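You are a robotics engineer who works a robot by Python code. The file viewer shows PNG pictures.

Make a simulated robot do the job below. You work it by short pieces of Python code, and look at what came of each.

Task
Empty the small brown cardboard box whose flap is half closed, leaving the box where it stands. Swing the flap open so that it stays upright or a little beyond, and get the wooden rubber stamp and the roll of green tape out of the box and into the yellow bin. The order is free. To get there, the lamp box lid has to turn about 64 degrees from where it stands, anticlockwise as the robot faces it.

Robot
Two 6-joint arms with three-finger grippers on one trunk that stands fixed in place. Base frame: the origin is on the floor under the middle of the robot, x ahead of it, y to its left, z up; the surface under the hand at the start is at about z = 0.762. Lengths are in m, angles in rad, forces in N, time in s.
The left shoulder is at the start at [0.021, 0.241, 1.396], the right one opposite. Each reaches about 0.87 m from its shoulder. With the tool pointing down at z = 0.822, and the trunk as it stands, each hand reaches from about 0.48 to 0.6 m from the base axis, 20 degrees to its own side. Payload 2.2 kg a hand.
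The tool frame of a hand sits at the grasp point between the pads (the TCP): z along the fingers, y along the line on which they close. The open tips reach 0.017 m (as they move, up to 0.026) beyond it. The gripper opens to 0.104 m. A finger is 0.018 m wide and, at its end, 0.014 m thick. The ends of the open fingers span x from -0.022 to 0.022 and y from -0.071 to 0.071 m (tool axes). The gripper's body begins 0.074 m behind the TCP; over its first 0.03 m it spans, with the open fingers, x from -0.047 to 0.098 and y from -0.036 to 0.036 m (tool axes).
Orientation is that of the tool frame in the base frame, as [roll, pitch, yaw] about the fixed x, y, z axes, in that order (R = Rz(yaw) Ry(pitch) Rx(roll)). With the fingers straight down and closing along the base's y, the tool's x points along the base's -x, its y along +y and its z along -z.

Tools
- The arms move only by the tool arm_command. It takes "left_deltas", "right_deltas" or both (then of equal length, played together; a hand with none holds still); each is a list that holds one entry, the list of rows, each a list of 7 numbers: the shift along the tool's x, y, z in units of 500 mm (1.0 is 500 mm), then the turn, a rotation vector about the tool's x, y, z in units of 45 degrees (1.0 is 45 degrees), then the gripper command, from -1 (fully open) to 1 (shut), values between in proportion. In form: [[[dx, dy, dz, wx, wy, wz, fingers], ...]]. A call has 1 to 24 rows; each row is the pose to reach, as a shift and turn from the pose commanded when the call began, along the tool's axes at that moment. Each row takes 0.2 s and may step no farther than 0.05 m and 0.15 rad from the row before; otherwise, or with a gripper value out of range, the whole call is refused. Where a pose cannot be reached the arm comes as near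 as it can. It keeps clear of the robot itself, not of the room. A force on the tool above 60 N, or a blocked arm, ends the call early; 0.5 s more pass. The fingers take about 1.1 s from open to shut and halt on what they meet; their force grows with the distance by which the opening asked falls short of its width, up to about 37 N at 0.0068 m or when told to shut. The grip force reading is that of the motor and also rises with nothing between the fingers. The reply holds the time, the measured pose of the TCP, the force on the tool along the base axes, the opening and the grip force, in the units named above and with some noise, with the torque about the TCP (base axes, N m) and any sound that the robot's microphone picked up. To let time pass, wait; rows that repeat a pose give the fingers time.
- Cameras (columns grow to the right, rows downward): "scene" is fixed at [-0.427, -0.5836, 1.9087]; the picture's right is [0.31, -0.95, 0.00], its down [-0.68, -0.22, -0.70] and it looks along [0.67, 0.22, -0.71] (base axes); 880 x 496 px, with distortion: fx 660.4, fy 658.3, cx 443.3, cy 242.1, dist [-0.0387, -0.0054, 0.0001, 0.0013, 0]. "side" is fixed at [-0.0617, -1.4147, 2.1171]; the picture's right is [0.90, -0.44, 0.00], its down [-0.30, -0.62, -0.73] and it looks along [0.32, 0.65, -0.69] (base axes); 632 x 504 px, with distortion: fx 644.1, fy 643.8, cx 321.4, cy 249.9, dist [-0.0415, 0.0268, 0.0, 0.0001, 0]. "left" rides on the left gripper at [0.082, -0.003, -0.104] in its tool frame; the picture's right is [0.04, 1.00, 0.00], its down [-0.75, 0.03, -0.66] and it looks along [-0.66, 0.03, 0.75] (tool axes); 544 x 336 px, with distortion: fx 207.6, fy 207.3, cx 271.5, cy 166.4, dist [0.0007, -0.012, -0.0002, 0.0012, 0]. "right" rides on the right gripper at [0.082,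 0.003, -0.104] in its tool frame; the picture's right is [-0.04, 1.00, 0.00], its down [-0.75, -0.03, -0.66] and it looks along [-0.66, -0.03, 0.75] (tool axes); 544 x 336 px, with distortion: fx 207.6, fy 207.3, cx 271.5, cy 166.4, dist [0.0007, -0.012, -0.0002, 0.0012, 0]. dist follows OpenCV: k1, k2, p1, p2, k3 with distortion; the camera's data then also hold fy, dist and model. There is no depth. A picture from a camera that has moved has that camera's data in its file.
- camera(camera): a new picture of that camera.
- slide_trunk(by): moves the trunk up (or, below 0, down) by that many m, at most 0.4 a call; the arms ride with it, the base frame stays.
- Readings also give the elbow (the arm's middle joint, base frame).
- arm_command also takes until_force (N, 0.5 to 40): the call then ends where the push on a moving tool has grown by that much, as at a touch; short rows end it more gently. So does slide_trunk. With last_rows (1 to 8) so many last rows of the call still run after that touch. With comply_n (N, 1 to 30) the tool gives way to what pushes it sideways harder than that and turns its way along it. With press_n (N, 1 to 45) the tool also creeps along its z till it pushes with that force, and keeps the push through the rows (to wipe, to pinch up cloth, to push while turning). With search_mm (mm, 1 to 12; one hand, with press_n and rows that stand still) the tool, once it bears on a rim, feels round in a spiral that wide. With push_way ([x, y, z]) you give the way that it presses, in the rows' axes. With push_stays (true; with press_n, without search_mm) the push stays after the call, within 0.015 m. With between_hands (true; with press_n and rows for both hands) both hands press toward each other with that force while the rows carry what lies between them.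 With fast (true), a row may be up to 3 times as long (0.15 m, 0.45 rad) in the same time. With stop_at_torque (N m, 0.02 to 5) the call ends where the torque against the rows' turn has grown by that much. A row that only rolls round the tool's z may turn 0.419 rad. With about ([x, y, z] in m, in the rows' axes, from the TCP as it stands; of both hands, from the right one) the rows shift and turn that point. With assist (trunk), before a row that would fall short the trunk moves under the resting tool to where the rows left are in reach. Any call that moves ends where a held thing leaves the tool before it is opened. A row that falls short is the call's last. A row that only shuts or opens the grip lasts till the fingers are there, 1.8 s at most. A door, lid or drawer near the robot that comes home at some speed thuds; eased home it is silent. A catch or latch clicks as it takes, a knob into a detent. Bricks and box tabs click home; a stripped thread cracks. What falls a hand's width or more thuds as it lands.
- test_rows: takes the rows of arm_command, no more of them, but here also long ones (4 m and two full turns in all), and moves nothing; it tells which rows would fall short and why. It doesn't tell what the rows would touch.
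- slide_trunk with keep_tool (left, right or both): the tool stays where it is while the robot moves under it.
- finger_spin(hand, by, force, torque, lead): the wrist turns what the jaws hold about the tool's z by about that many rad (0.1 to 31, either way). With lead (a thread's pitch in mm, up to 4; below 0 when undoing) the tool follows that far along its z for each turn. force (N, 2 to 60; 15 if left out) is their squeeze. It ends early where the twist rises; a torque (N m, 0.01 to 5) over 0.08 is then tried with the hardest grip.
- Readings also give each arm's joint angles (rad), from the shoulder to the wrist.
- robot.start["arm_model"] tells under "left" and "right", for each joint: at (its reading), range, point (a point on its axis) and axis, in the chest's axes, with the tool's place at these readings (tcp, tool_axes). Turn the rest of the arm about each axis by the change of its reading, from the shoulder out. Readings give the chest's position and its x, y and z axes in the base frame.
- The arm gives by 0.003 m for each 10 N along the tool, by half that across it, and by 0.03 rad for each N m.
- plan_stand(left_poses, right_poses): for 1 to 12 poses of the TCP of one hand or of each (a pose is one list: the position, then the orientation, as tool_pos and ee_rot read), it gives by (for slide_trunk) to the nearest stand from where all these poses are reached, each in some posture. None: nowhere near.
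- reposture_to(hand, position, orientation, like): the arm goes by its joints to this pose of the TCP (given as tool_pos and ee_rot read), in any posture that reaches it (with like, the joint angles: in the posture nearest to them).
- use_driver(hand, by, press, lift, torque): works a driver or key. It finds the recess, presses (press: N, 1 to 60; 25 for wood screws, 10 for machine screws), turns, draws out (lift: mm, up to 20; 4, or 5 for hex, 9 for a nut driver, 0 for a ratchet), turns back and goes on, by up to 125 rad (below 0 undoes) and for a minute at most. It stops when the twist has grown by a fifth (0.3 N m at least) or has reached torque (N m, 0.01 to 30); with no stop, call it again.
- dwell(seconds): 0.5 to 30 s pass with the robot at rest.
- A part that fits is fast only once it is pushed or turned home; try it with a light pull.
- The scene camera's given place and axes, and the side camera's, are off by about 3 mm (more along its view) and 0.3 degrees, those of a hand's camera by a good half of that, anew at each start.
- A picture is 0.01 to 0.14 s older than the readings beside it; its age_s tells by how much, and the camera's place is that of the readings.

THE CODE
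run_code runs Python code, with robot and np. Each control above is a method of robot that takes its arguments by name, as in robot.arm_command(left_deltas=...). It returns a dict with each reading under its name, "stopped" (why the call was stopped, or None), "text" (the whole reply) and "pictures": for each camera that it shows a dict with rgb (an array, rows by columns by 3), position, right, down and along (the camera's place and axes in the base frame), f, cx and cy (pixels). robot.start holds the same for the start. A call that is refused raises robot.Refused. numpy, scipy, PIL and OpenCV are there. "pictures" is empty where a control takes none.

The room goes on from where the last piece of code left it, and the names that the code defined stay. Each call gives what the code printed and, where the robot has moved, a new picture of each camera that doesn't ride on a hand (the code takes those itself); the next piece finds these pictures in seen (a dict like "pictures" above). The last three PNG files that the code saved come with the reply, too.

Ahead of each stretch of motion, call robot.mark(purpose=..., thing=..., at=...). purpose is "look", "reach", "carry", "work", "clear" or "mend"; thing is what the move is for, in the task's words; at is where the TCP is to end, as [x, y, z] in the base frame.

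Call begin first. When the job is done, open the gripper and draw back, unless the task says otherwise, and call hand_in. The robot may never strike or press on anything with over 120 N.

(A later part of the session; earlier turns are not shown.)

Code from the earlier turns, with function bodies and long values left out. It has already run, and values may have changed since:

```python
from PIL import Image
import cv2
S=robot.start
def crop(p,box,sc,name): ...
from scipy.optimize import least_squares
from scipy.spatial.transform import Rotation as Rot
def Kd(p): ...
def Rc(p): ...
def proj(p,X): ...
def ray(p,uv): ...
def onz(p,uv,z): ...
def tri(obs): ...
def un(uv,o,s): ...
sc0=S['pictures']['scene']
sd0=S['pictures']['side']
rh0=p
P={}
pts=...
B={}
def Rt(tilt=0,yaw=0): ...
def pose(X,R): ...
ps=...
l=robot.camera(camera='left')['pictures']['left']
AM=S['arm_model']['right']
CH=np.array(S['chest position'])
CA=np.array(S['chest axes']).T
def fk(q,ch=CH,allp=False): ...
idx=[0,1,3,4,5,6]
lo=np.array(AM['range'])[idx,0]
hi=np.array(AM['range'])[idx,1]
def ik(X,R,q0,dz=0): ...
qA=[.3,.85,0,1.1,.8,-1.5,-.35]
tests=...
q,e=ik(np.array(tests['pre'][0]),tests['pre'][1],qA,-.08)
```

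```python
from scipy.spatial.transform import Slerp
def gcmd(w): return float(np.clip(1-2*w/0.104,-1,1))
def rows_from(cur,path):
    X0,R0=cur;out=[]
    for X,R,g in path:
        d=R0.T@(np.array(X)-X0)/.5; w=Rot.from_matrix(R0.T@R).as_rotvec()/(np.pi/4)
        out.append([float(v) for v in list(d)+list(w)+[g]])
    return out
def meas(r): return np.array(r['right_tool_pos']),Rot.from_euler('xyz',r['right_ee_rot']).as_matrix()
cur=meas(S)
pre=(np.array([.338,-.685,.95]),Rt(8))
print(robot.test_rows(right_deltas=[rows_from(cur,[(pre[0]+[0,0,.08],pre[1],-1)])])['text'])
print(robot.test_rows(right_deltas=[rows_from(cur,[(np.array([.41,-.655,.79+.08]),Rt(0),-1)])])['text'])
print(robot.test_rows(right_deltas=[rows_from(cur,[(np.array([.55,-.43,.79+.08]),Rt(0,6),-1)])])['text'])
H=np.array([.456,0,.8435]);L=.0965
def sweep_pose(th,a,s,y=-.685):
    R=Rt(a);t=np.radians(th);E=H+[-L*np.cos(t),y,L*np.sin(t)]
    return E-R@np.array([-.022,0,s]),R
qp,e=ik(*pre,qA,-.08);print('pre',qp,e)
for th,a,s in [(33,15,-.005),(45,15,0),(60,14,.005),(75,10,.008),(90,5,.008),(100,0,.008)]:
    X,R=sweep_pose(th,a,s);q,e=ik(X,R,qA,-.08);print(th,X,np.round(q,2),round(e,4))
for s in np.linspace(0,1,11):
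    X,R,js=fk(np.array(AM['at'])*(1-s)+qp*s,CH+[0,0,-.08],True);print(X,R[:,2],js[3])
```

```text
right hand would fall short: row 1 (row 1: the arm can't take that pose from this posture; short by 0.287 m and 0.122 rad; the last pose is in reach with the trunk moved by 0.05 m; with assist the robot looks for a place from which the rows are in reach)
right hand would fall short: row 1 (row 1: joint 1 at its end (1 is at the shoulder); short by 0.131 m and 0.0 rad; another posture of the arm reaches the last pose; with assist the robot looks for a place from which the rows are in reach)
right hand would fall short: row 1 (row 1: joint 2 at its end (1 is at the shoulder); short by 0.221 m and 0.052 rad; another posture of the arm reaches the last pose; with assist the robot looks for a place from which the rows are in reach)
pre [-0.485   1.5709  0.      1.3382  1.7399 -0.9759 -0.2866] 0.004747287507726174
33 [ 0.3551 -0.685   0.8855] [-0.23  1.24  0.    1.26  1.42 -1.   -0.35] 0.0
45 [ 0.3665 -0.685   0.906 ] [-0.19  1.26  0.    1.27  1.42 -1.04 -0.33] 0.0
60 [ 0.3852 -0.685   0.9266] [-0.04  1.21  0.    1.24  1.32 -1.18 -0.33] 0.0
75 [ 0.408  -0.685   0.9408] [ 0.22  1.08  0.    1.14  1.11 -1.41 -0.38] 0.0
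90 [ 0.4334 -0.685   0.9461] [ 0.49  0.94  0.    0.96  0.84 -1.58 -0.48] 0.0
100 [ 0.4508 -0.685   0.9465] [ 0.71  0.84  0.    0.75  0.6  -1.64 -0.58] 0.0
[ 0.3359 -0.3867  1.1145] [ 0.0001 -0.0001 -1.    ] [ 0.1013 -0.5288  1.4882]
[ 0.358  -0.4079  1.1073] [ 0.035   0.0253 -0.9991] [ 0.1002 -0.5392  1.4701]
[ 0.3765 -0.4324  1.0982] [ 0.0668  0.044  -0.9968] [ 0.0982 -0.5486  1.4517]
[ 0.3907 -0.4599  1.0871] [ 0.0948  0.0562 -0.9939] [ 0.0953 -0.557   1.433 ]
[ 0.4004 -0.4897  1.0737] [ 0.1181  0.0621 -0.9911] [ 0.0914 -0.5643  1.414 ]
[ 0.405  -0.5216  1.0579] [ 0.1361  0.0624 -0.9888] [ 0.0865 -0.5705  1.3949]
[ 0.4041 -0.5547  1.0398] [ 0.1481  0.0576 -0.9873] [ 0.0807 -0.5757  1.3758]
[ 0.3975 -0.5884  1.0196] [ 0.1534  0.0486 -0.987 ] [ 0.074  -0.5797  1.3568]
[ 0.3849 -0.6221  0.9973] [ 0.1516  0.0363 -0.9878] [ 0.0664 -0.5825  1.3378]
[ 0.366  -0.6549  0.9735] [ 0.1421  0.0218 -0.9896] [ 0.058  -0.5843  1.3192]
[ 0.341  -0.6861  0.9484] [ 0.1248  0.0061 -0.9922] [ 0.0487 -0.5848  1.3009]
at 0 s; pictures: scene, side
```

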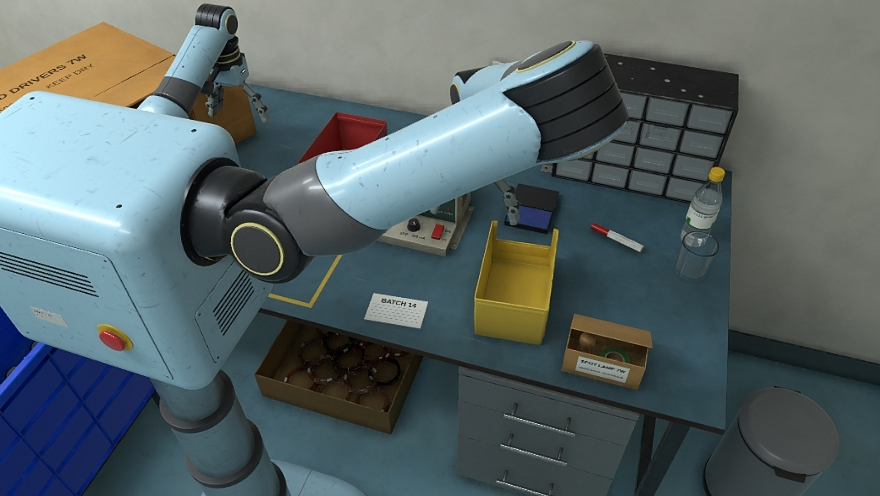

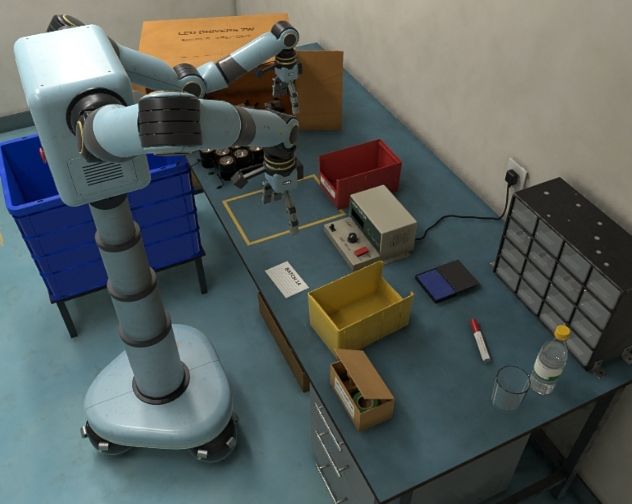

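```python
pre=(np.array([.342,-.685,.935]),Rt(2))
qp,e=ik(*pre,qA,-.08);print('pre',qp,e)
for s in np.linspace(0.6,1,9):
    X,R,js=fk(np.array(AM['at'])*(1-s)+qp*s,CH+[0,0,-.08],True);print(X,R[:,2])
assert e<1e-3 and qp[1]<1.35
robot.mark(purpose='reach',thing='flap of the small brown cardboard box',at=pre[0].tolist())
r=robot.slide_trunk(by=-0.08);print(r['text'])
pp=pose(*pre)
r=robot.reposture_to(hand='right',position=pp[:3],orientation=pp[3:],like=qp.tolist());print(r['text'])
rh1=robot.camera(camera='right')['pictures']['right']
crop(rh1,(0,0,544,336),3,'a.png')
```

```text
pre [-0.0649  1.2534  0.      1.268   1.2977 -1.3767 -0.2931] 1.2026571485450537e-12
[ 0.4097 -0.5998  1.0692] [ 0.1928 -0.051  -0.98  ]
[ 0.4055 -0.6158  1.057 ] [ 0.1844 -0.0532 -0.9814]
[ 0.3999 -0.6307  1.0433] [ 0.1725 -0.0534 -0.9836]
[ 0.3931 -0.6441  1.0282] [ 0.157  -0.0515 -0.9863]
[ 0.3849 -0.6561  1.0117] [ 0.1384 -0.047  -0.9893]
[ 0.3757 -0.6662  0.9941] [ 0.1166 -0.0398 -0.9924]
[ 0.3654 -0.6746  0.9753] [ 0.0919 -0.0296 -0.9954]
[ 0.3541 -0.6808  0.9556] [ 0.0646 -0.0164 -0.9978]
[ 0.342 -0.685  0.935] [ 0.0349 -0.     -0.9994]
time: 1.5
left_tool_pos: [0.6145, 0.2411, 0.9944]
left_ee_rot: [3.141, 0.001, 3.141]
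left_contact_force: [-0.5, 0.0, 0.4]
left_torque: [-0.03, 0.0, 0.03]
left_gripper_width: 0.1039
left_grasp_force: 0.0
left_joint angles: [0.897, 0.0, 0.0, 1.061, 0.0, -1.939, -0.002]
left_elbow: [0.3072, 0.2403, 1.1184]
right_tool_pos: [0.3359, -0.3867, 1.1158]
right_ee_rot: [-3.142, 0.0, 3.141]
right_contact_force: [-1.2, 0.3, 0.1]
right_torque: [0.01, -0.02, -0.02]
right_gripper_width: 0.1042
right_grasp_force: 0.2
right_joint angles: [-0.236, 2.121, 0.0, 2.239, 1.855, -1.035, 0.661]
right_elbow: [0.0963, -0.5348, 1.482]
trunk travel left (down, up): [-0.507, 0.234]
chest position: [0.0043, 0.0009, 1.3169]
chest axes: [[0.9998, 0.0, -0.0179], [0.0, 1.0, 0.0], [0.0179, 0.0, 0.9998]]
time: 3.7
left_tool_pos: [0.6146, 0.2414, 0.9924]
left_ee_rot: [3.141, 0.001, 3.141]
left_contact_force: [0.1, -1.3, 0.1]
left_torque: [0.03, 0.02, 0.01]
left_gripper_width: 0.1039
left_grasp_force: 0.0
left_joint angles: [0.897, 0.0, 0.0, 1.061, 0.0, -1.939, -0.002]
left_elbow: [0.3096, 0.2423, 1.12]
right_tool_pos: [0.343, -0.6857, 0.9344]
right_ee_rot: [-3.141, 0.033, -3.141]
right_contact_force: [-0.7, 0.7, -0.3]
right_torque: [-0.03, -0.04, -0.01]
right_gripper_width: 0.1042
right_grasp_force: 0.0
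right_joint angles: [-0.073, 1.267, 0.0, 1.274, 1.314, -1.361, -0.291]
right_elbow: [0.0462, -0.57, 1.2098]
trunk travel left (down, up): [-0.507, 0.234]
chest position: [0.0055, -0.0001, 1.3158]
chest axes: [[0.9998, 0.0, -0.0183], [0.0, 1.0, 0.0001], [0.0183, -0.0001, 0.9998]]
at 4 s; pictures: scene, side, a.png
```

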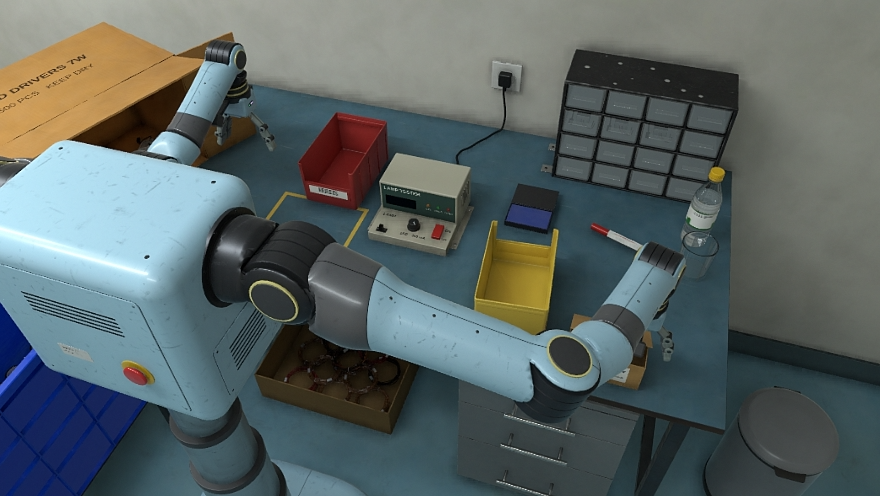

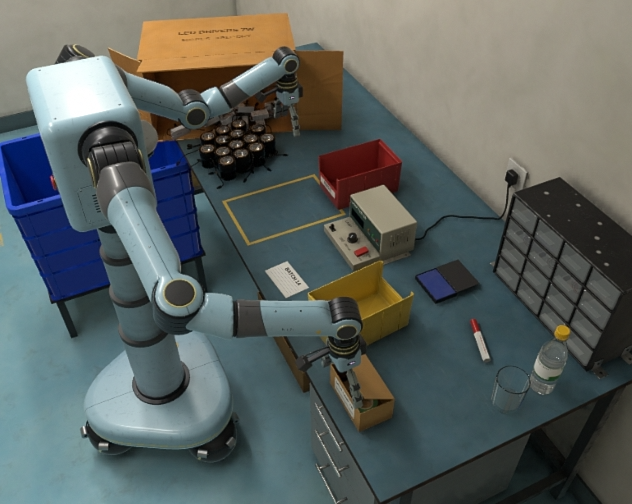

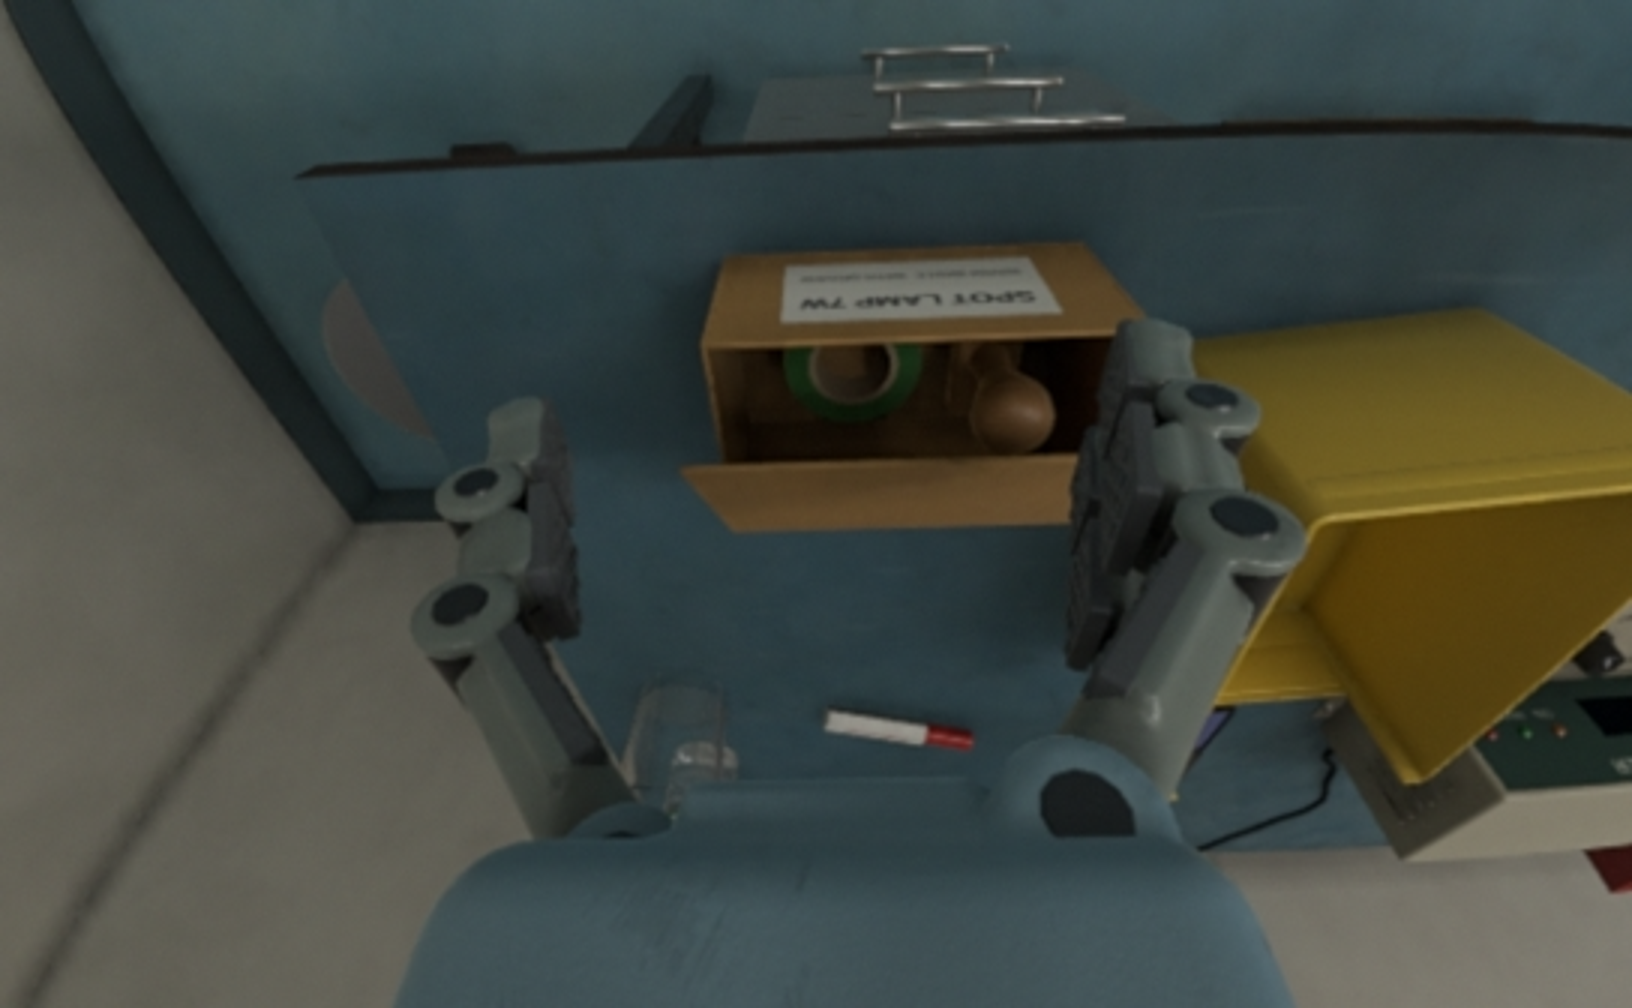

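```python
pts0={'hingeR':((884,291),(677,510),(256,215),(735,533)),'freeR':((903,420),(437,511),(188,160),(681,467)),
'ftR':((842,582),(404,628),(218,133),(702,345)),'fbL':((170,604),(162,390),(386,107),(1084,243)),'fbR':((778,760),(397,772),(252,114),(725,257))}
for k,(a,b,c,d) in pts0.items():
    o=[(sc0,un(a,(540,295),8)),(sd0,un(b,(310,335),8)),(rh0,un(c,(0,0),2)),(rh1,un(d,(0,0),3))]
    print(k,tri(o),tri(o[2:])[0],proj(rh1,P[k])*3+1,d)
print('knob',tri([(sc0,un((380,362),(540,295),8)),(rh1,un((1012,413),(0,0),3))]))
for z in (.82,.825,.83): print(onz(rh1,un((1012,413),(0,0),3),z),onz(rh1,un((970,413),(0,0),3),z),onz(rh1,un((1055,413),(0,0),3),z))
for z in (.783,.787):
    print([onz(rh1,un(u,(0,0),3),z) for u in [(853,368),(784,368),(921,364),(853,421),(812,368),(893,366)]])
cur=pre
g=gcmd(.056)
path=[(np.array([.343,-.685,.925]),Rt(4),gcmd(.085)),(np.array([.344,-.685,.905]),Rt(9),g),(np.array([.346,-.685,.89]),Rt(13),g),(np.array([.350,-.685,.884]),Rt(15),g)]
ths=[33,37,42,47,52,57,62,67,72,77,82,87,91,95,98,100]
for th in ths:
    a=np.interp(th,[33,55,100],[15,14,3]);s=np.interp(th,[33,70,100],[-.005,.006,.006])
    X,R=sweep_pose(th,a,s);path.append((X,R,g))
print(robot.test_rows(right_deltas=[rows_from(cur,path)])['text'])
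for X,R,_ in path: print(X,np.round(ik(X,R,qA,-.08)[0],2))
crop(rh1,(220,70,390,190),8,'a.png')
```

```text
hingeR (array([ 0.4559, -0.7286,  0.8436]), [array([-1.6,  1.1]), array([-0.6, -0.1]), array([0.4, 1.6]), array([-2.6,  0.4])]) [ 0.4499 -0.7239  0.8486] [[723.8648 535.0072]] (735, 533)
freeR (array([ 0.3747, -0.7287,  0.8959]), [array([-2.2,  1.5]), array([-0.4,  0.1]), array([-0. ,  1.9]), array([-3.1,  1.4])]) [ 0.3707 -0.7246  0.8986] [[667.3432 472.998 ]] (681, 467)
ftR (array([ 0.3662, -0.7278,  0.8407]), [array([-2. ,  1.4]), array([-0.8,  0.3]), array([-0.1,  1.9]), array([-2.1,  1.6])]) [ 0.3625 -0.7244  0.8429] [[692.7959 351.5963]] (702, 345)
fbL (array([ 0.3657, -0.5742,  0.7631]), [array([-2.3,  0.8]), array([-1. , -0.8]), array([-1.1,  1.3]), array([-3.4,  0.9])]) [ 0.3634 -0.5706  0.7645] [[1068.4251  246.6592]] (1084, 243)
fbR (array([ 0.3651, -0.7292,  0.7666]), [array([-1.4,  0.6]), array([-1.4,  0.1]), array([0.7, 1.5]), array([-3.1,  1.5])]) [ 0.36   -0.7236  0.7751] [[712.1226 262.9442]] (725, 257)
knob (array([ 0.3951, -0.6146,  0.8464]), [array([-0.1,  0.7]), array([0.2, 1.3])])
[ 0.4122 -0.6057  0.82  ] [ 0.4115 -0.6232  0.82  ] [ 0.413  -0.5877  0.82  ]
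[ 0.4087 -0.6075  0.825 ] [ 0.408  -0.6246  0.825 ] [ 0.4094 -0.5899  0.825 ]
[ 0.4051 -0.6093  0.83  ] [ 0.4044 -0.626   0.83  ] [ 0.4058 -0.5921  0.83  ]
[array([ 0.4104, -0.6703,  0.783 ]), array([ 0.4092, -0.7021,  0.783 ]), array([ 0.4096, -0.6391,  0.783 ]), array([ 0.4404, -0.6702,  0.783 ]), array([ 0.4097, -0.6892,  0.783 ]), array([ 0.4101, -0.6519,  0.783 ])]
[array([ 0.408 , -0.6705,  0.787 ]), array([ 0.4068, -0.7018,  0.787 ]), array([ 0.4072, -0.6398,  0.787 ]), array([ 0.4375, -0.6704,  0.787 ]), array([ 0.4073, -0.6891,  0.787 ]), array([ 0.4077, -0.6524,  0.787 ])]
every row is in reach
[ 0.343 -0.685  0.925] [-0.1   1.26  0.    1.27  1.32 -1.31 -0.3 ]
[ 0.344 -0.685  0.905] [-0.21  1.28  0.    1.28  1.4  -1.13 -0.31]
[ 0.346 -0.685  0.89 ] [-0.27  1.27  0.    1.28  1.44 -1.01 -0.33]
[ 0.35  -0.685  0.884] [-0.27  1.26  0.    1.27  1.45 -0.97 -0.35]
[ 0.3551 -0.685   0.8855] [-0.23  1.24  0.    1.26  1.42 -1.   -0.35]
[ 0.3586 -0.685   0.8923] [-0.21  1.24  0.    1.26  1.41 -1.02 -0.35]
[ 0.3636 -0.685   0.9003] [-0.19  1.24  0.    1.26  1.4  -1.05 -0.34]
[ 0.3691 -0.685   0.9078] [-0.15  1.24  0.    1.26  1.39 -1.08 -0.33]
[ 0.3751 -0.685   0.9148] [-0.11  1.23  0.    1.25  1.36 -1.12 -0.33]
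[ 0.3816 -0.685   0.9214] [-0.05  1.21  0.    1.24  1.32 -1.18 -0.33]
[ 0.3884 -0.685   0.9276] [ 0.03  1.17  0.    1.22  1.26 -1.25 -0.34]
[ 0.3957 -0.685   0.9331] [ 0.11  1.13  0.    1.19  1.19 -1.33 -0.36]
[ 0.4035 -0.685   0.9374] [ 0.19  1.09  0.    1.15  1.12 -1.4  -0.37]
[ 0.4116 -0.685   0.9402] [ 0.28  1.05  0.    1.11  1.05 -1.46 -0.4 ]
[ 0.42   -0.685   0.9422] [ 0.36  1.01  0.    1.06  0.97 -1.51 -0.43]
[ 0.4284 -0.685   0.9435] [ 0.44  0.97  0.    1.    0.9  -1.55 -0.46]
[ 0.4352 -0.685   0.944 ] [ 0.5   0.93  0.    0.95  0.83 -1.57 -0.48]
[ 0.442 -0.685  0.944] [ 0.56  0.9   0.    0.9   0.77 -1.59 -0.51]
[ 0.4471 -0.685   0.9437] [ 0.61  0.88  0.    0.85  0.72 -1.6  -0.53]
[ 0.4505 -0.685   0.9434] [ 0.64  0.87  0.    0.82  0.69 -1.6  -0.55]
at 4 s; pictures: scene, side, a.png
```

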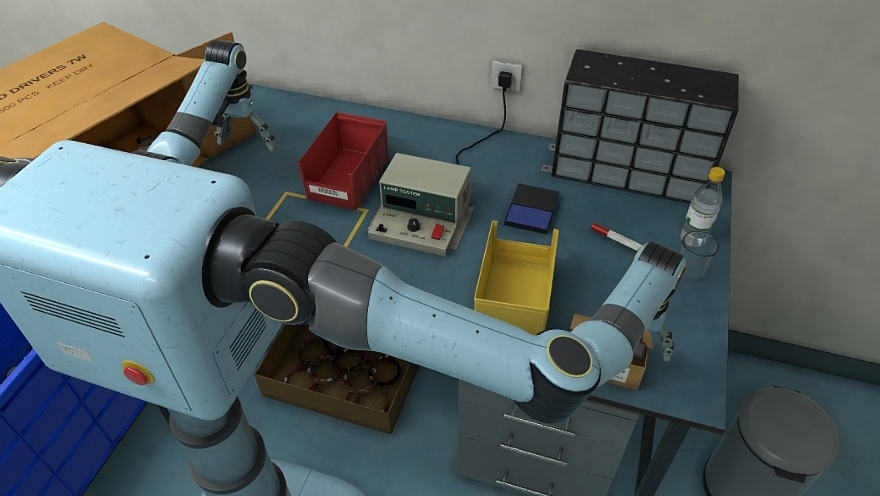

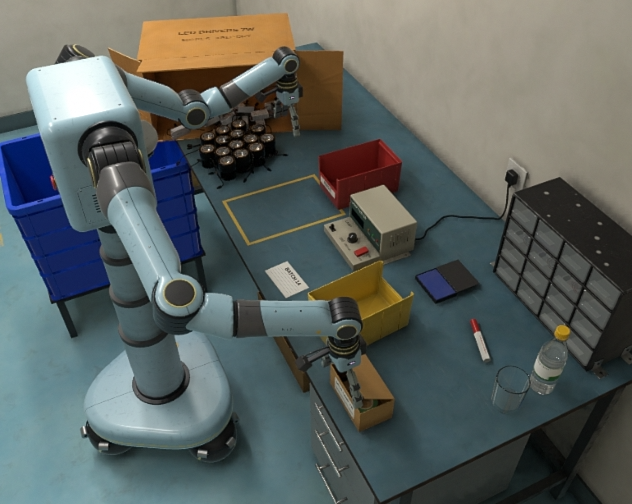

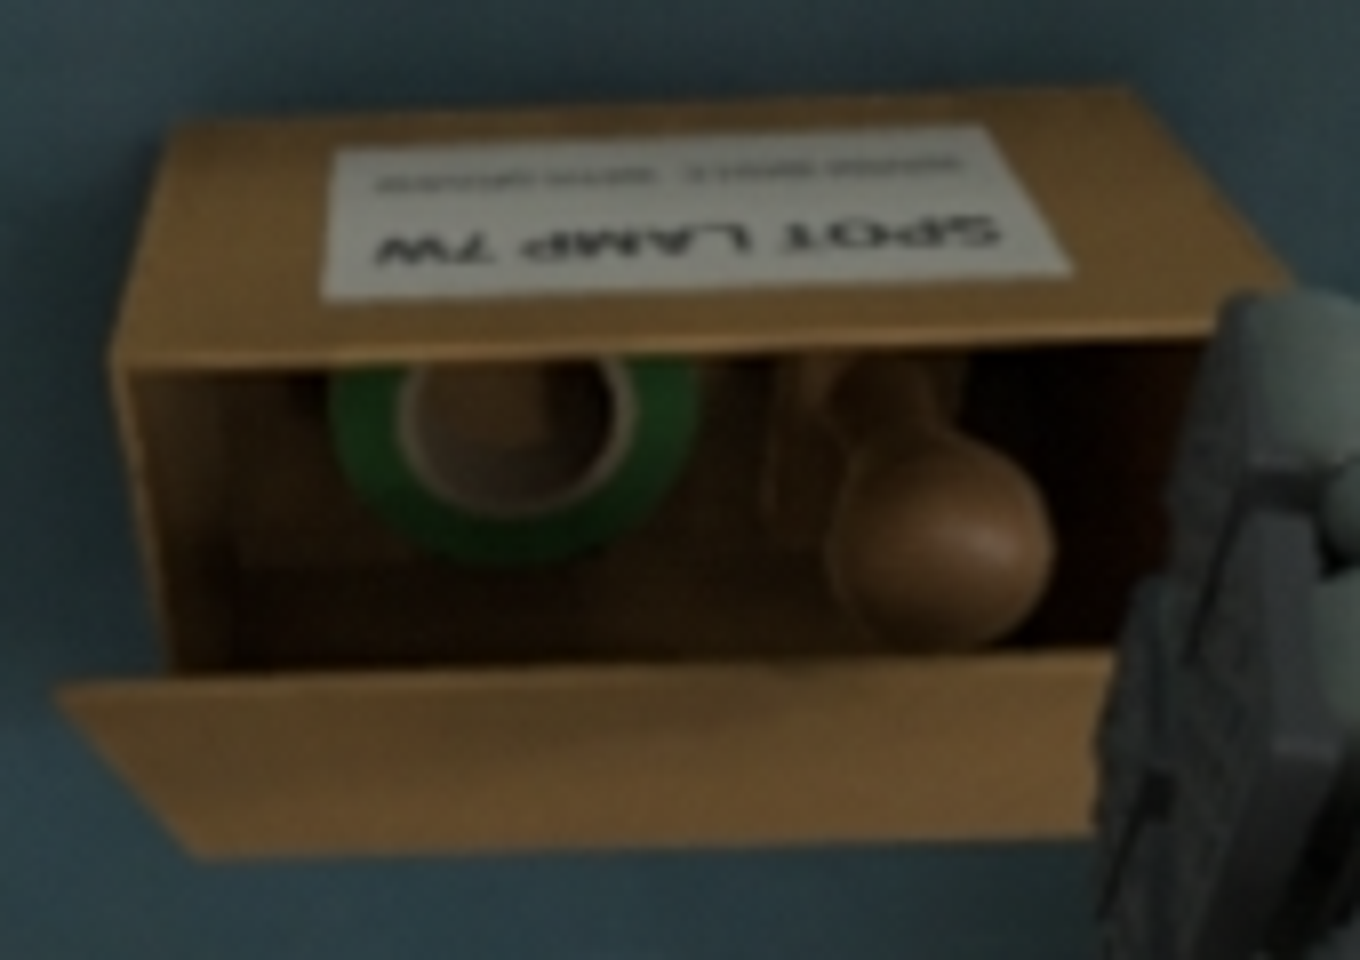

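```python
def go(path,**kw):
    global cur
    r=robot.arm_command(right_deltas=[rows_from(cur,path)],**kw)
    m=meas(r)
    cur=(np.array(path[-1][0]),path[-1][1]) if not r['stopped'] else m
    print('stopped',r['stopped'],'| cmd',np.array(path[-1][0]),'meas',m[0],'roterr',Rot.from_matrix(m[1]@path[-1][1].T).as_rotvec())
    print('\n'.join(l for l in r['text'].split('\n') if not l.startswith(('left','chest axes','trunk'))))
    return r
H=np.array([.454,0,.8435]);Y=-.683
def sw(th):
    a=np.interp(th,[33,55,100],[15,14,3]);s=np.interp(th,[33,70,100],[-.005,.006,.006])
    X,R=sweep_pose(th,a,s,Y);return (X,R,g)
path=[(np.array([.341,-.685,.925]),Rt(4),gcmd(.085)),(np.array([.340,-.684,.905]),Rt(9),g),(np.array([.341,Y,.89]),Rt(13),g),(np.array([.346,Y,.884]),Rt(15),g)]
robot.mark(purpose='reach',thing='flap of the small brown cardboard box',at=path[-1][0].tolist())
r=go(path)
print(r['pictures'].keys())
path=[sw(t) for t in (33,37,42,47,52,57,62)]
robot.mark(purpose='work',thing='flap of the small brown cardboard box',at=sw(100)[0].tolist())
r=go(path)
rh2=robot.camera(camera='right')['pictures']['right']
crop(rh2,(0,0,544,336),3,'a.png')
sd=robot.camera(camera='side')['pictures']['side']
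crop(sd,(310,335,420,445),8,'b.png')
```

```text
stopped None | cmd [ 0.346 -0.683  0.884] meas [ 0.3471 -0.6826  0.8843] roterr [-0.0015  0.0028 -0.    ]
time: 5.0
right_tool_pos: [0.3471, -0.6826, 0.8843]
right_ee_rot: [-3.14, 0.259, 3.142]
right_contact_force: [0.8, -0.3, 0.5]
right_torque: [0.02, 0.03, 0.01]
right_gripper_width: 0.0557
right_grasp_force: 0.2
right_joint angles: [-0.312, 1.292, 0.0, 1.293, 1.484, -0.932, -0.332]
right_elbow: [0.0242, -0.5698, 1.2162]
right joints allow a turn about the tool's z of: [3.316, -2.618]
chest position: [0.0055, -0.0002, 1.3157]
dict_keys([])
stopped None | cmd [ 0.3864 -0.683   0.9276] meas [ 0.3868 -0.6838  0.9278] roterr [0.0035 0.0035 0.0012]
time: 6.8
right_tool_pos: [0.3868, -0.6838, 0.9278]
right_ee_rot: [3.138, 0.211, 3.142]
right_contact_force: [-0.6, 0.1, 0.0]
right_torque: [-0.05, 0.01, -0.02]
right_gripper_width: 0.0557
right_grasp_force: 0.0
right_joint angles: [0.003, 1.194, 0.0, 1.239, 1.286, -1.236, -0.328]
right_elbow: [0.0537, -0.5602, 1.19]
right joints allow a turn about the tool's z of: [3.316, -2.618]
chest position: [0.0056, -0.0004, 1.3157]
at 7 s; pictures: scene, side, a.png, b.png
```

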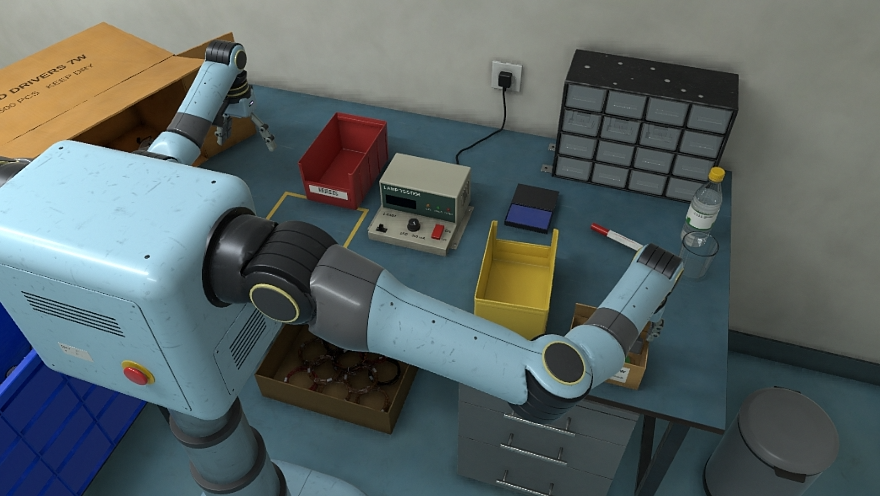

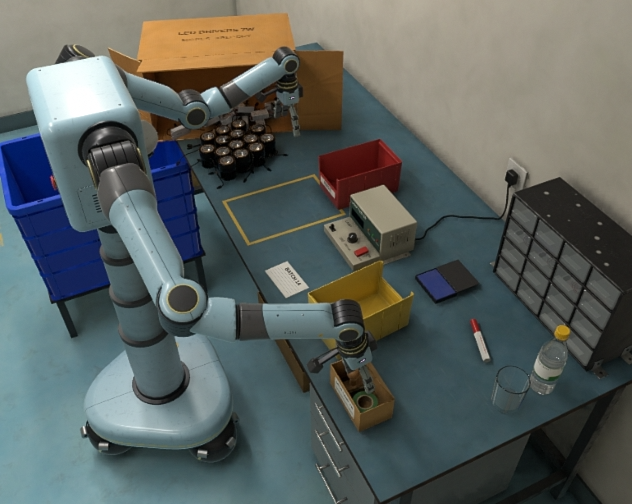

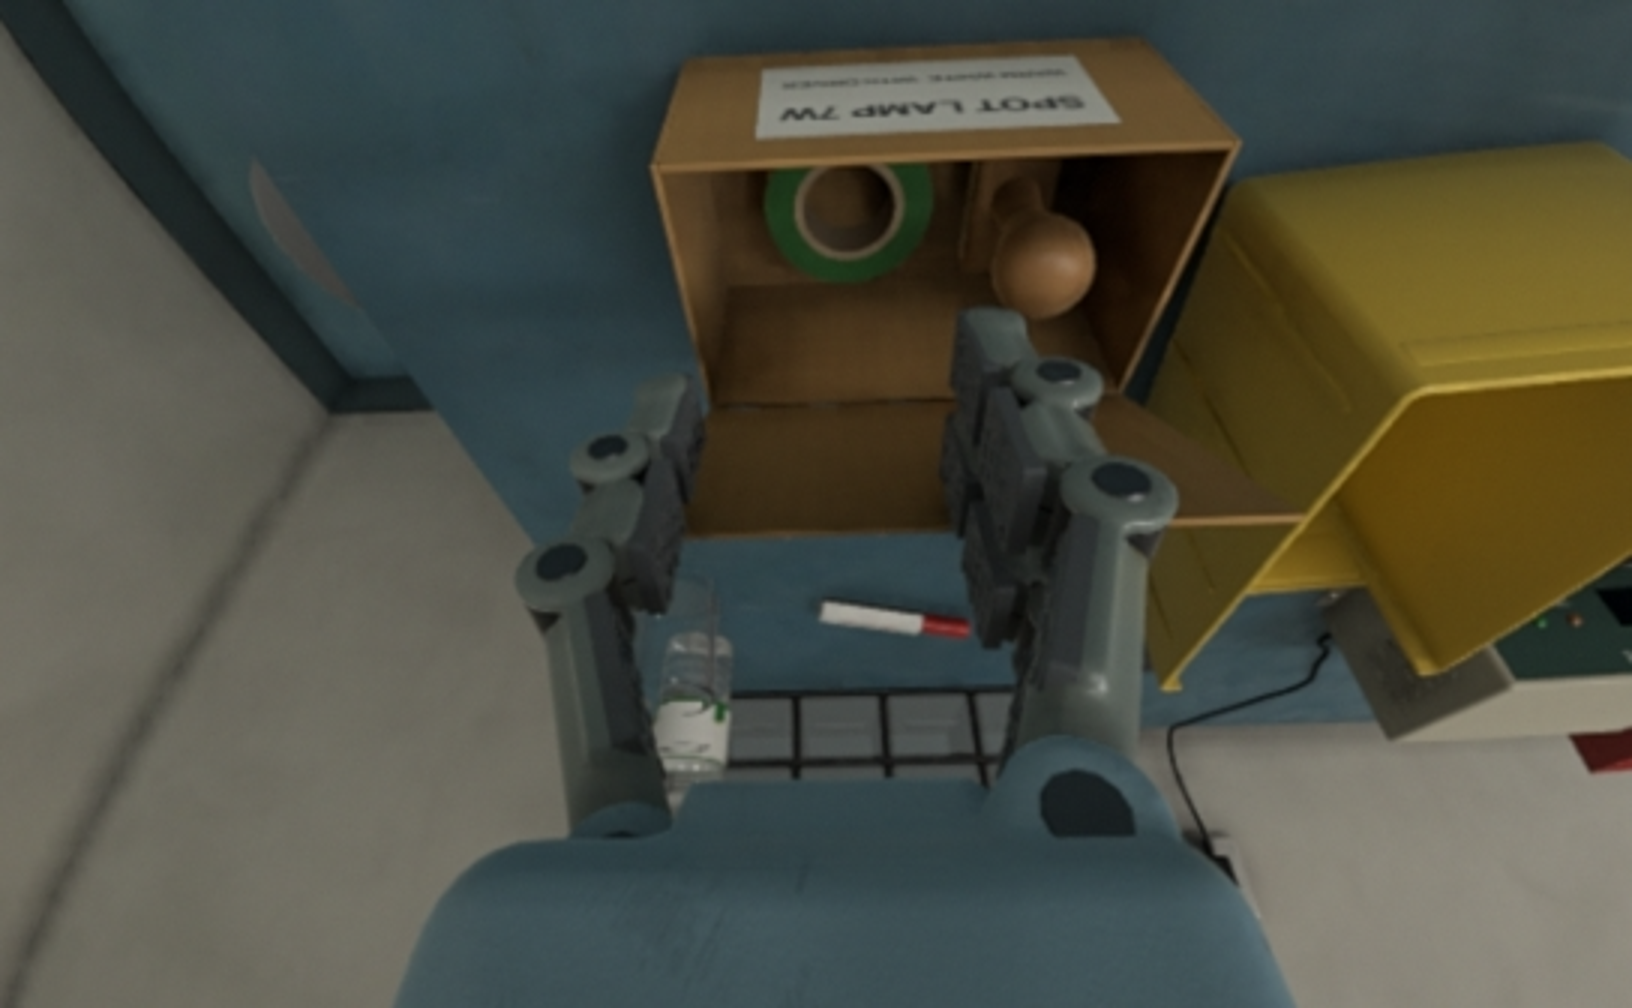

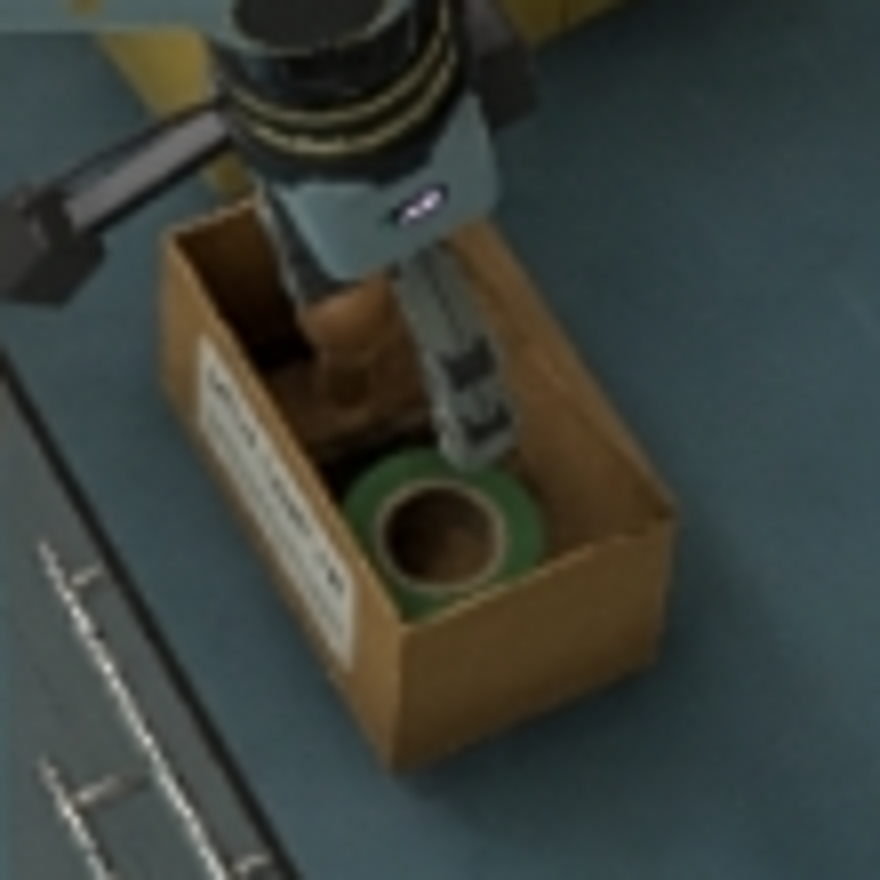

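```python
for nm,u,z in [('ftR',(652,165),.842),('ftL',(1241,142),.842),('fbR',(687,61),.762),('fbL',(1145,39),.762),('hinge',(830,404),.843),('tape',(849,208),.785),('knob',(1043,265),.823)]:
    print(nm,onz(rh2,un(u,(0,0),3),z))
print(tri([(rh1,un((1012,413),(0,0),3)),(rh2,un((1043,265),(0,0),3)),(sd,un((350,305),(310,335),8))]))
def lidang(p,uv,Hh=None):
    Hh=H if Hh is None else Hh
    f=lambda v: proj(p,Hh+[-L*np.cos(np.radians(v[0])),v[1],L*np.sin(np.radians(v[0]))])[0]-uv
    return least_squares(f,[80,-.65],x_scale=[10,.02]).x
print(lidang(rh2,un((830,533),(0,0),3)),lidang(rh2,un((1303,519),(0,0),3)))
path=[sw(t) for t in (66,71,77,83,89,94,98,100)]
r=go(path)
rh3=robot.camera(camera='right')['pictures']['right']
crop(rh3,(0,0,544,336),3,'a.png')
sd=robot.camera(camera='side')['pictures']['side']
crop(sd,(310,325,430,445),8,'b.png')
```

```text
ftR [ 0.3629 -0.7245  0.842 ]
ftL [ 0.3634 -0.5698  0.842 ]
fbR [ 0.3648 -0.7248  0.762 ]
fbL [ 0.3645 -0.5682  0.762 ]
hinge [ 0.4523 -0.6789  0.843 ]
tape [ 0.4076 -0.6695  0.785 ]
knob [ 0.4101 -0.6053  0.823 ]
(array([ 0.419 , -0.6015,  0.8092]), [array([ 0.4, -0.6]), array([-1.5, -0.1]), array([ 0. , -0.6])])
[63.121  -0.6801] [63.1339 -0.5683]
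stopped None | cmd [ 0.4485 -0.683   0.9434] meas [ 0.4478 -0.6829  0.9425] roterr [-0.0026  0.0034  0.0005]
time: 9.0
right_tool_pos: [0.4478, -0.6829, 0.9425]
right_ee_rot: [-3.139, 0.049, -3.141]
right_contact_force: [0.5, 0.0, -0.5]
right_torque: [0.0, 0.01, 0.0]
right_gripper_width: 0.0557
right_grasp_force: 0.1
right_joint angles: [0.618, 0.88, 0.0, 0.86, 0.717, -1.609, -0.527]
right_elbow: [0.1733, -0.5072, 1.1524]
right joints allow a turn about the tool's z of: [3.491, -2.443]
chest position: [0.0056, -0.0002, 1.3157]
at 9 s; pictures: scene, side, a.png, b.png
```

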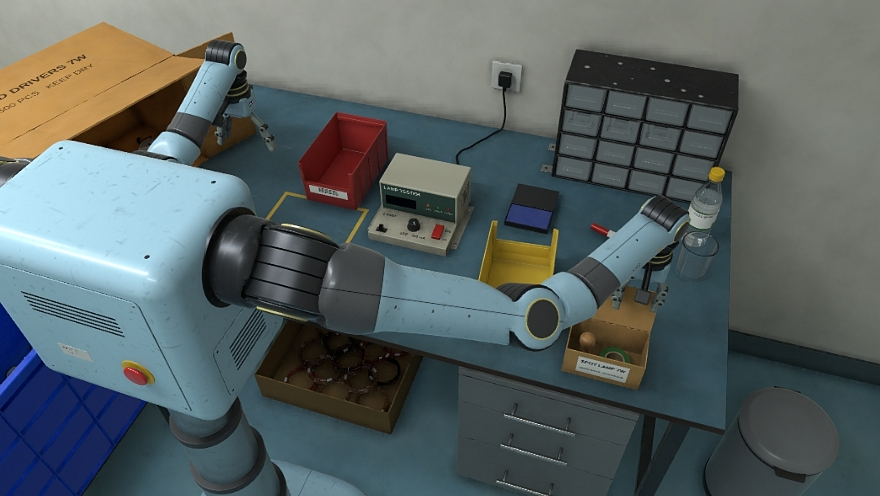

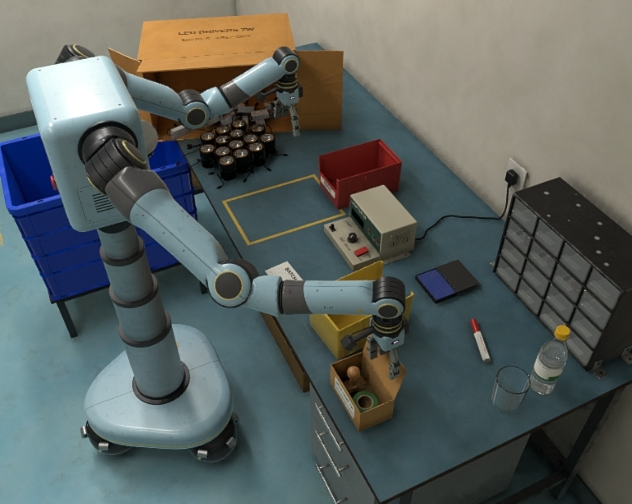

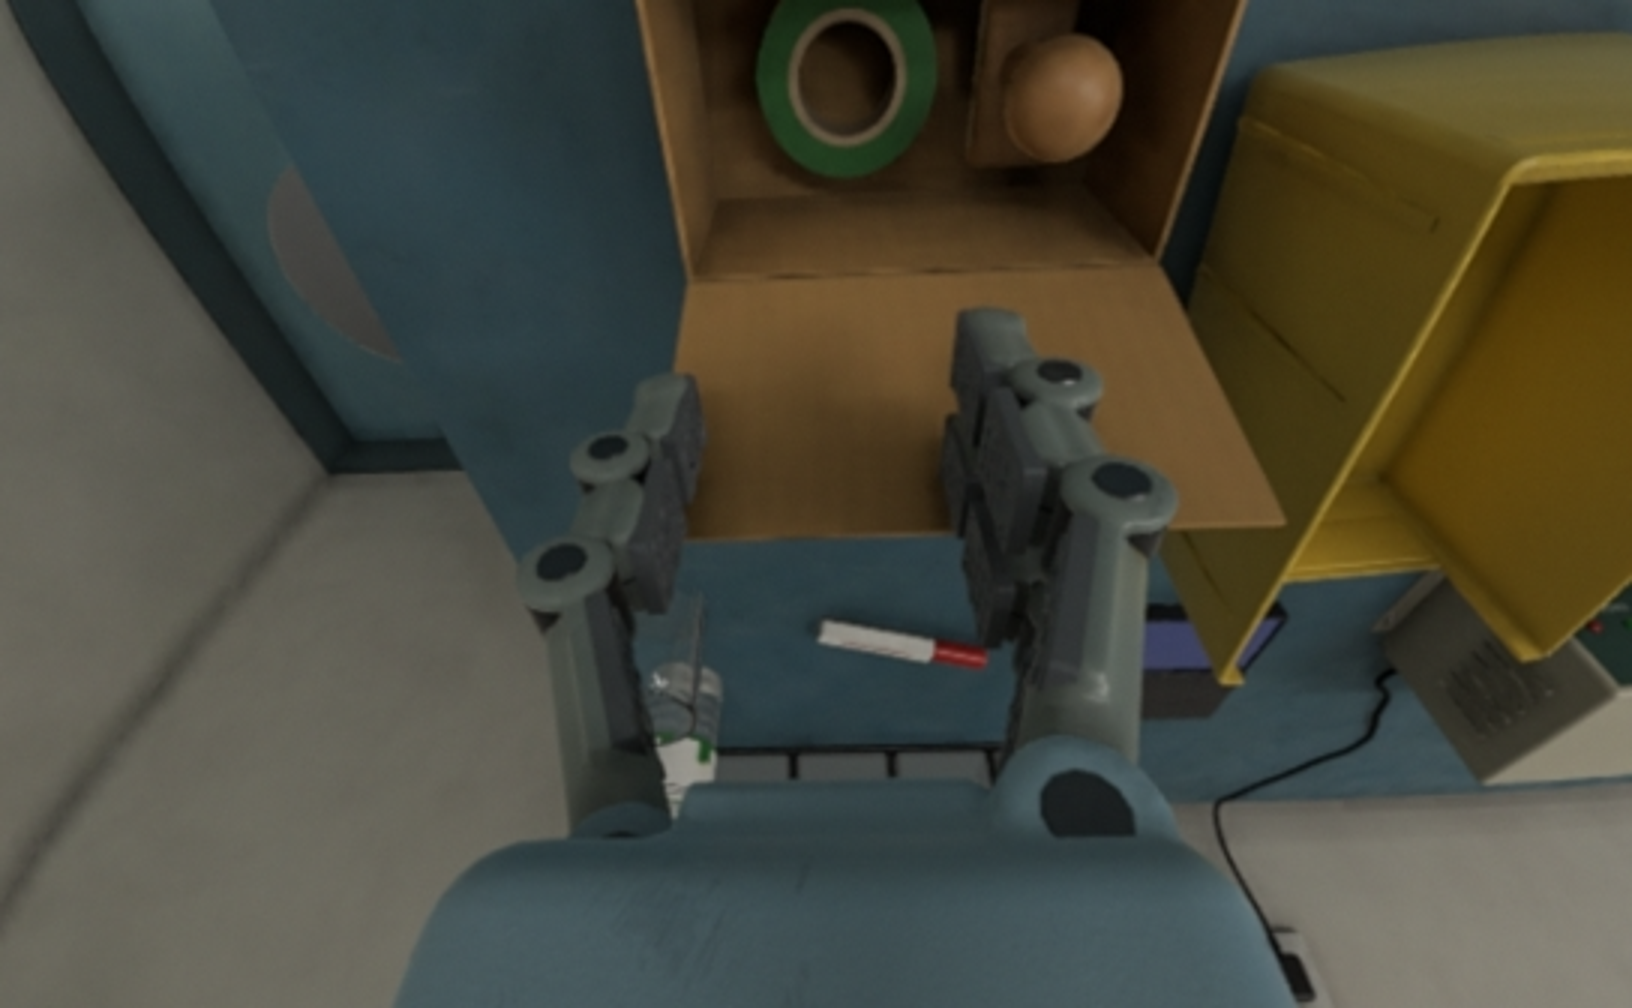

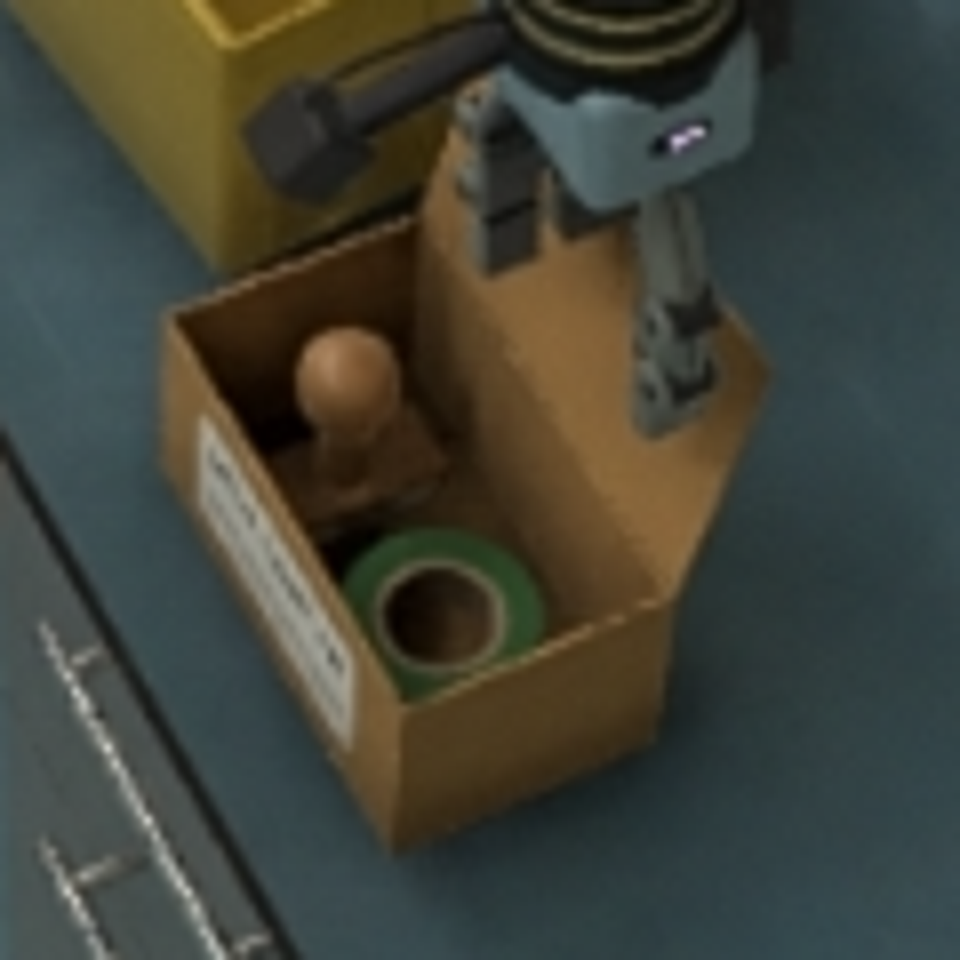

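```python
u3=lambda u: un(u,(0,0),3)
print(lidang(rh3,u3((830,537))),lidang(rh3,u3((1284,523))),lidang(sd,un((771,370),(310,325),8),np.array([.456,0,.846])))
print('knob',tri([(rh1,u3((1012,413))),(rh2,u3((1043,265))),(rh3,u3((1063,98)))]))
print('knob fixed',tri([(sc0,un((380,362),(540,295),8)),(sd,un((348,380),(310,325),8))]))
print('tape',tri([(rh1,u3((853,364))),(rh2,u3((849,208))),(rh3,u3((847,78)))]))
for u in [(757,75),(937,70),(799,76),(895,74),(847,22),(846,136),(845,178)]: print(u,onz(rh3,u3(u),.785))
for u in [(1004,100),(1122,95)]: print(u,onz(rh3,u3(u),.824))
for u in [(972,165),(985,0),(1080,0)]: print(u,onz(rh3,u3(u),.785))
print(tri([(rh2,u3((1121,392))),(rh3,u3((1158,263)))]),tri([(rh2,u3((709,407))),(rh3,u3((689,281)))]))
print('bin',tri([(rh1,u3((1318,517))),(rh2,u3((1415,388))),(rh3,u3((1515,165)))]),tri([(rh2,u3((1163,686))),(rh3,u3((1222,681))),(rh0,un((782,684),(80,40),5))]))
def over(p,pts,box,s,name):
    im=cv2.resize(p['rgb'][box[1]:box[3],box[0]:box[2]],None,fx=s,fy=s,interpolation=cv2.INTER_CUBIC).copy()
    for uv in proj(p,pts):
        q=(uv-box[:2]+.5)*s-.5; cv2.circle(im,(int(round(q[0])),int(round(q[1]))),2,(255,0,0),-1)
    Image.fromarray(im).save(name)
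def circ(c,rr,n=24): return [np.array(c)+[rr*np.cos(t),rr*np.sin(t),0] for t in np.linspace(0,2*np.pi,n,endpoint=False)]
T=[.4075,-.6695,.785]
over(rh3,circ(T,.031)+circ(T,.0165),(210,0,410,110),7,'a.png')
over(rh2,circ(T,.031)+circ(T,.0165),(210,30,410,140),7,'b.png')
```

```text
[105.3629  -0.6811] [104.8127  -0.5694] [102.9085  -0.7308]
knob (array([ 0.4094, -0.6068,  0.824 ]), [array([ 0.3, -0. ]), array([-1.,  0.]), array([ 0.8, -0.1])])
knob fixed (array([ 0.4101, -0.6147,  0.8303]), [array([-0.1, -0.3]), array([-0.1,  0.2])])
tape (array([ 0.4092, -0.6702,  0.7816]), [array([0. , 0.1]), array([-0.7, -0.1]), array([ 0.7, -0. ])])
(757, 75) [ 0.4065 -0.7023  0.785 ]
(937, 70) [ 0.4075 -0.64    0.785 ]
(799, 76) [ 0.4074 -0.6877  0.785 ]
(895, 74) [ 0.4081 -0.6544  0.785 ]
(847, 22) [ 0.3929 -0.671   0.785 ]
(846, 136) [ 0.4267 -0.6715  0.785 ]
(845, 178) [ 0.4411 -0.6719  0.785 ]
(1004, 100) [ 0.4094 -0.6251  0.824 ]
(1122, 95) [ 0.4093 -0.5899  0.824 ]
(972, 165) [ 0.4384 -0.6239  0.785 ]
(985, 0) [ 0.3888 -0.6262  0.785 ]
(1080, 0) [ 0.3898 -0.5953  0.785 ]
(array([ 0.4555, -0.5687,  0.8386]), [array([-0.7, -0.1]), array([ 0.8, -0. ])]) (array([ 0.455 , -0.7261,  0.8396]), [array([-0.5,  0.1]), array([ 0.5, -0. ])])
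bin (array([ 0.4122, -0.5168,  0.8855]), [array([ 1.1, -0.1]), array([-2.2,  0.3]), array([ 1.1, -0.4])]) (array([ 0.6412, -0.4953,  0.8881]), [array([-0.7,  0.7]), array([ 0.4, -0.3]), array([ 0.2, -0.3])])
at 9 s; pictures: a.png, b.png
```

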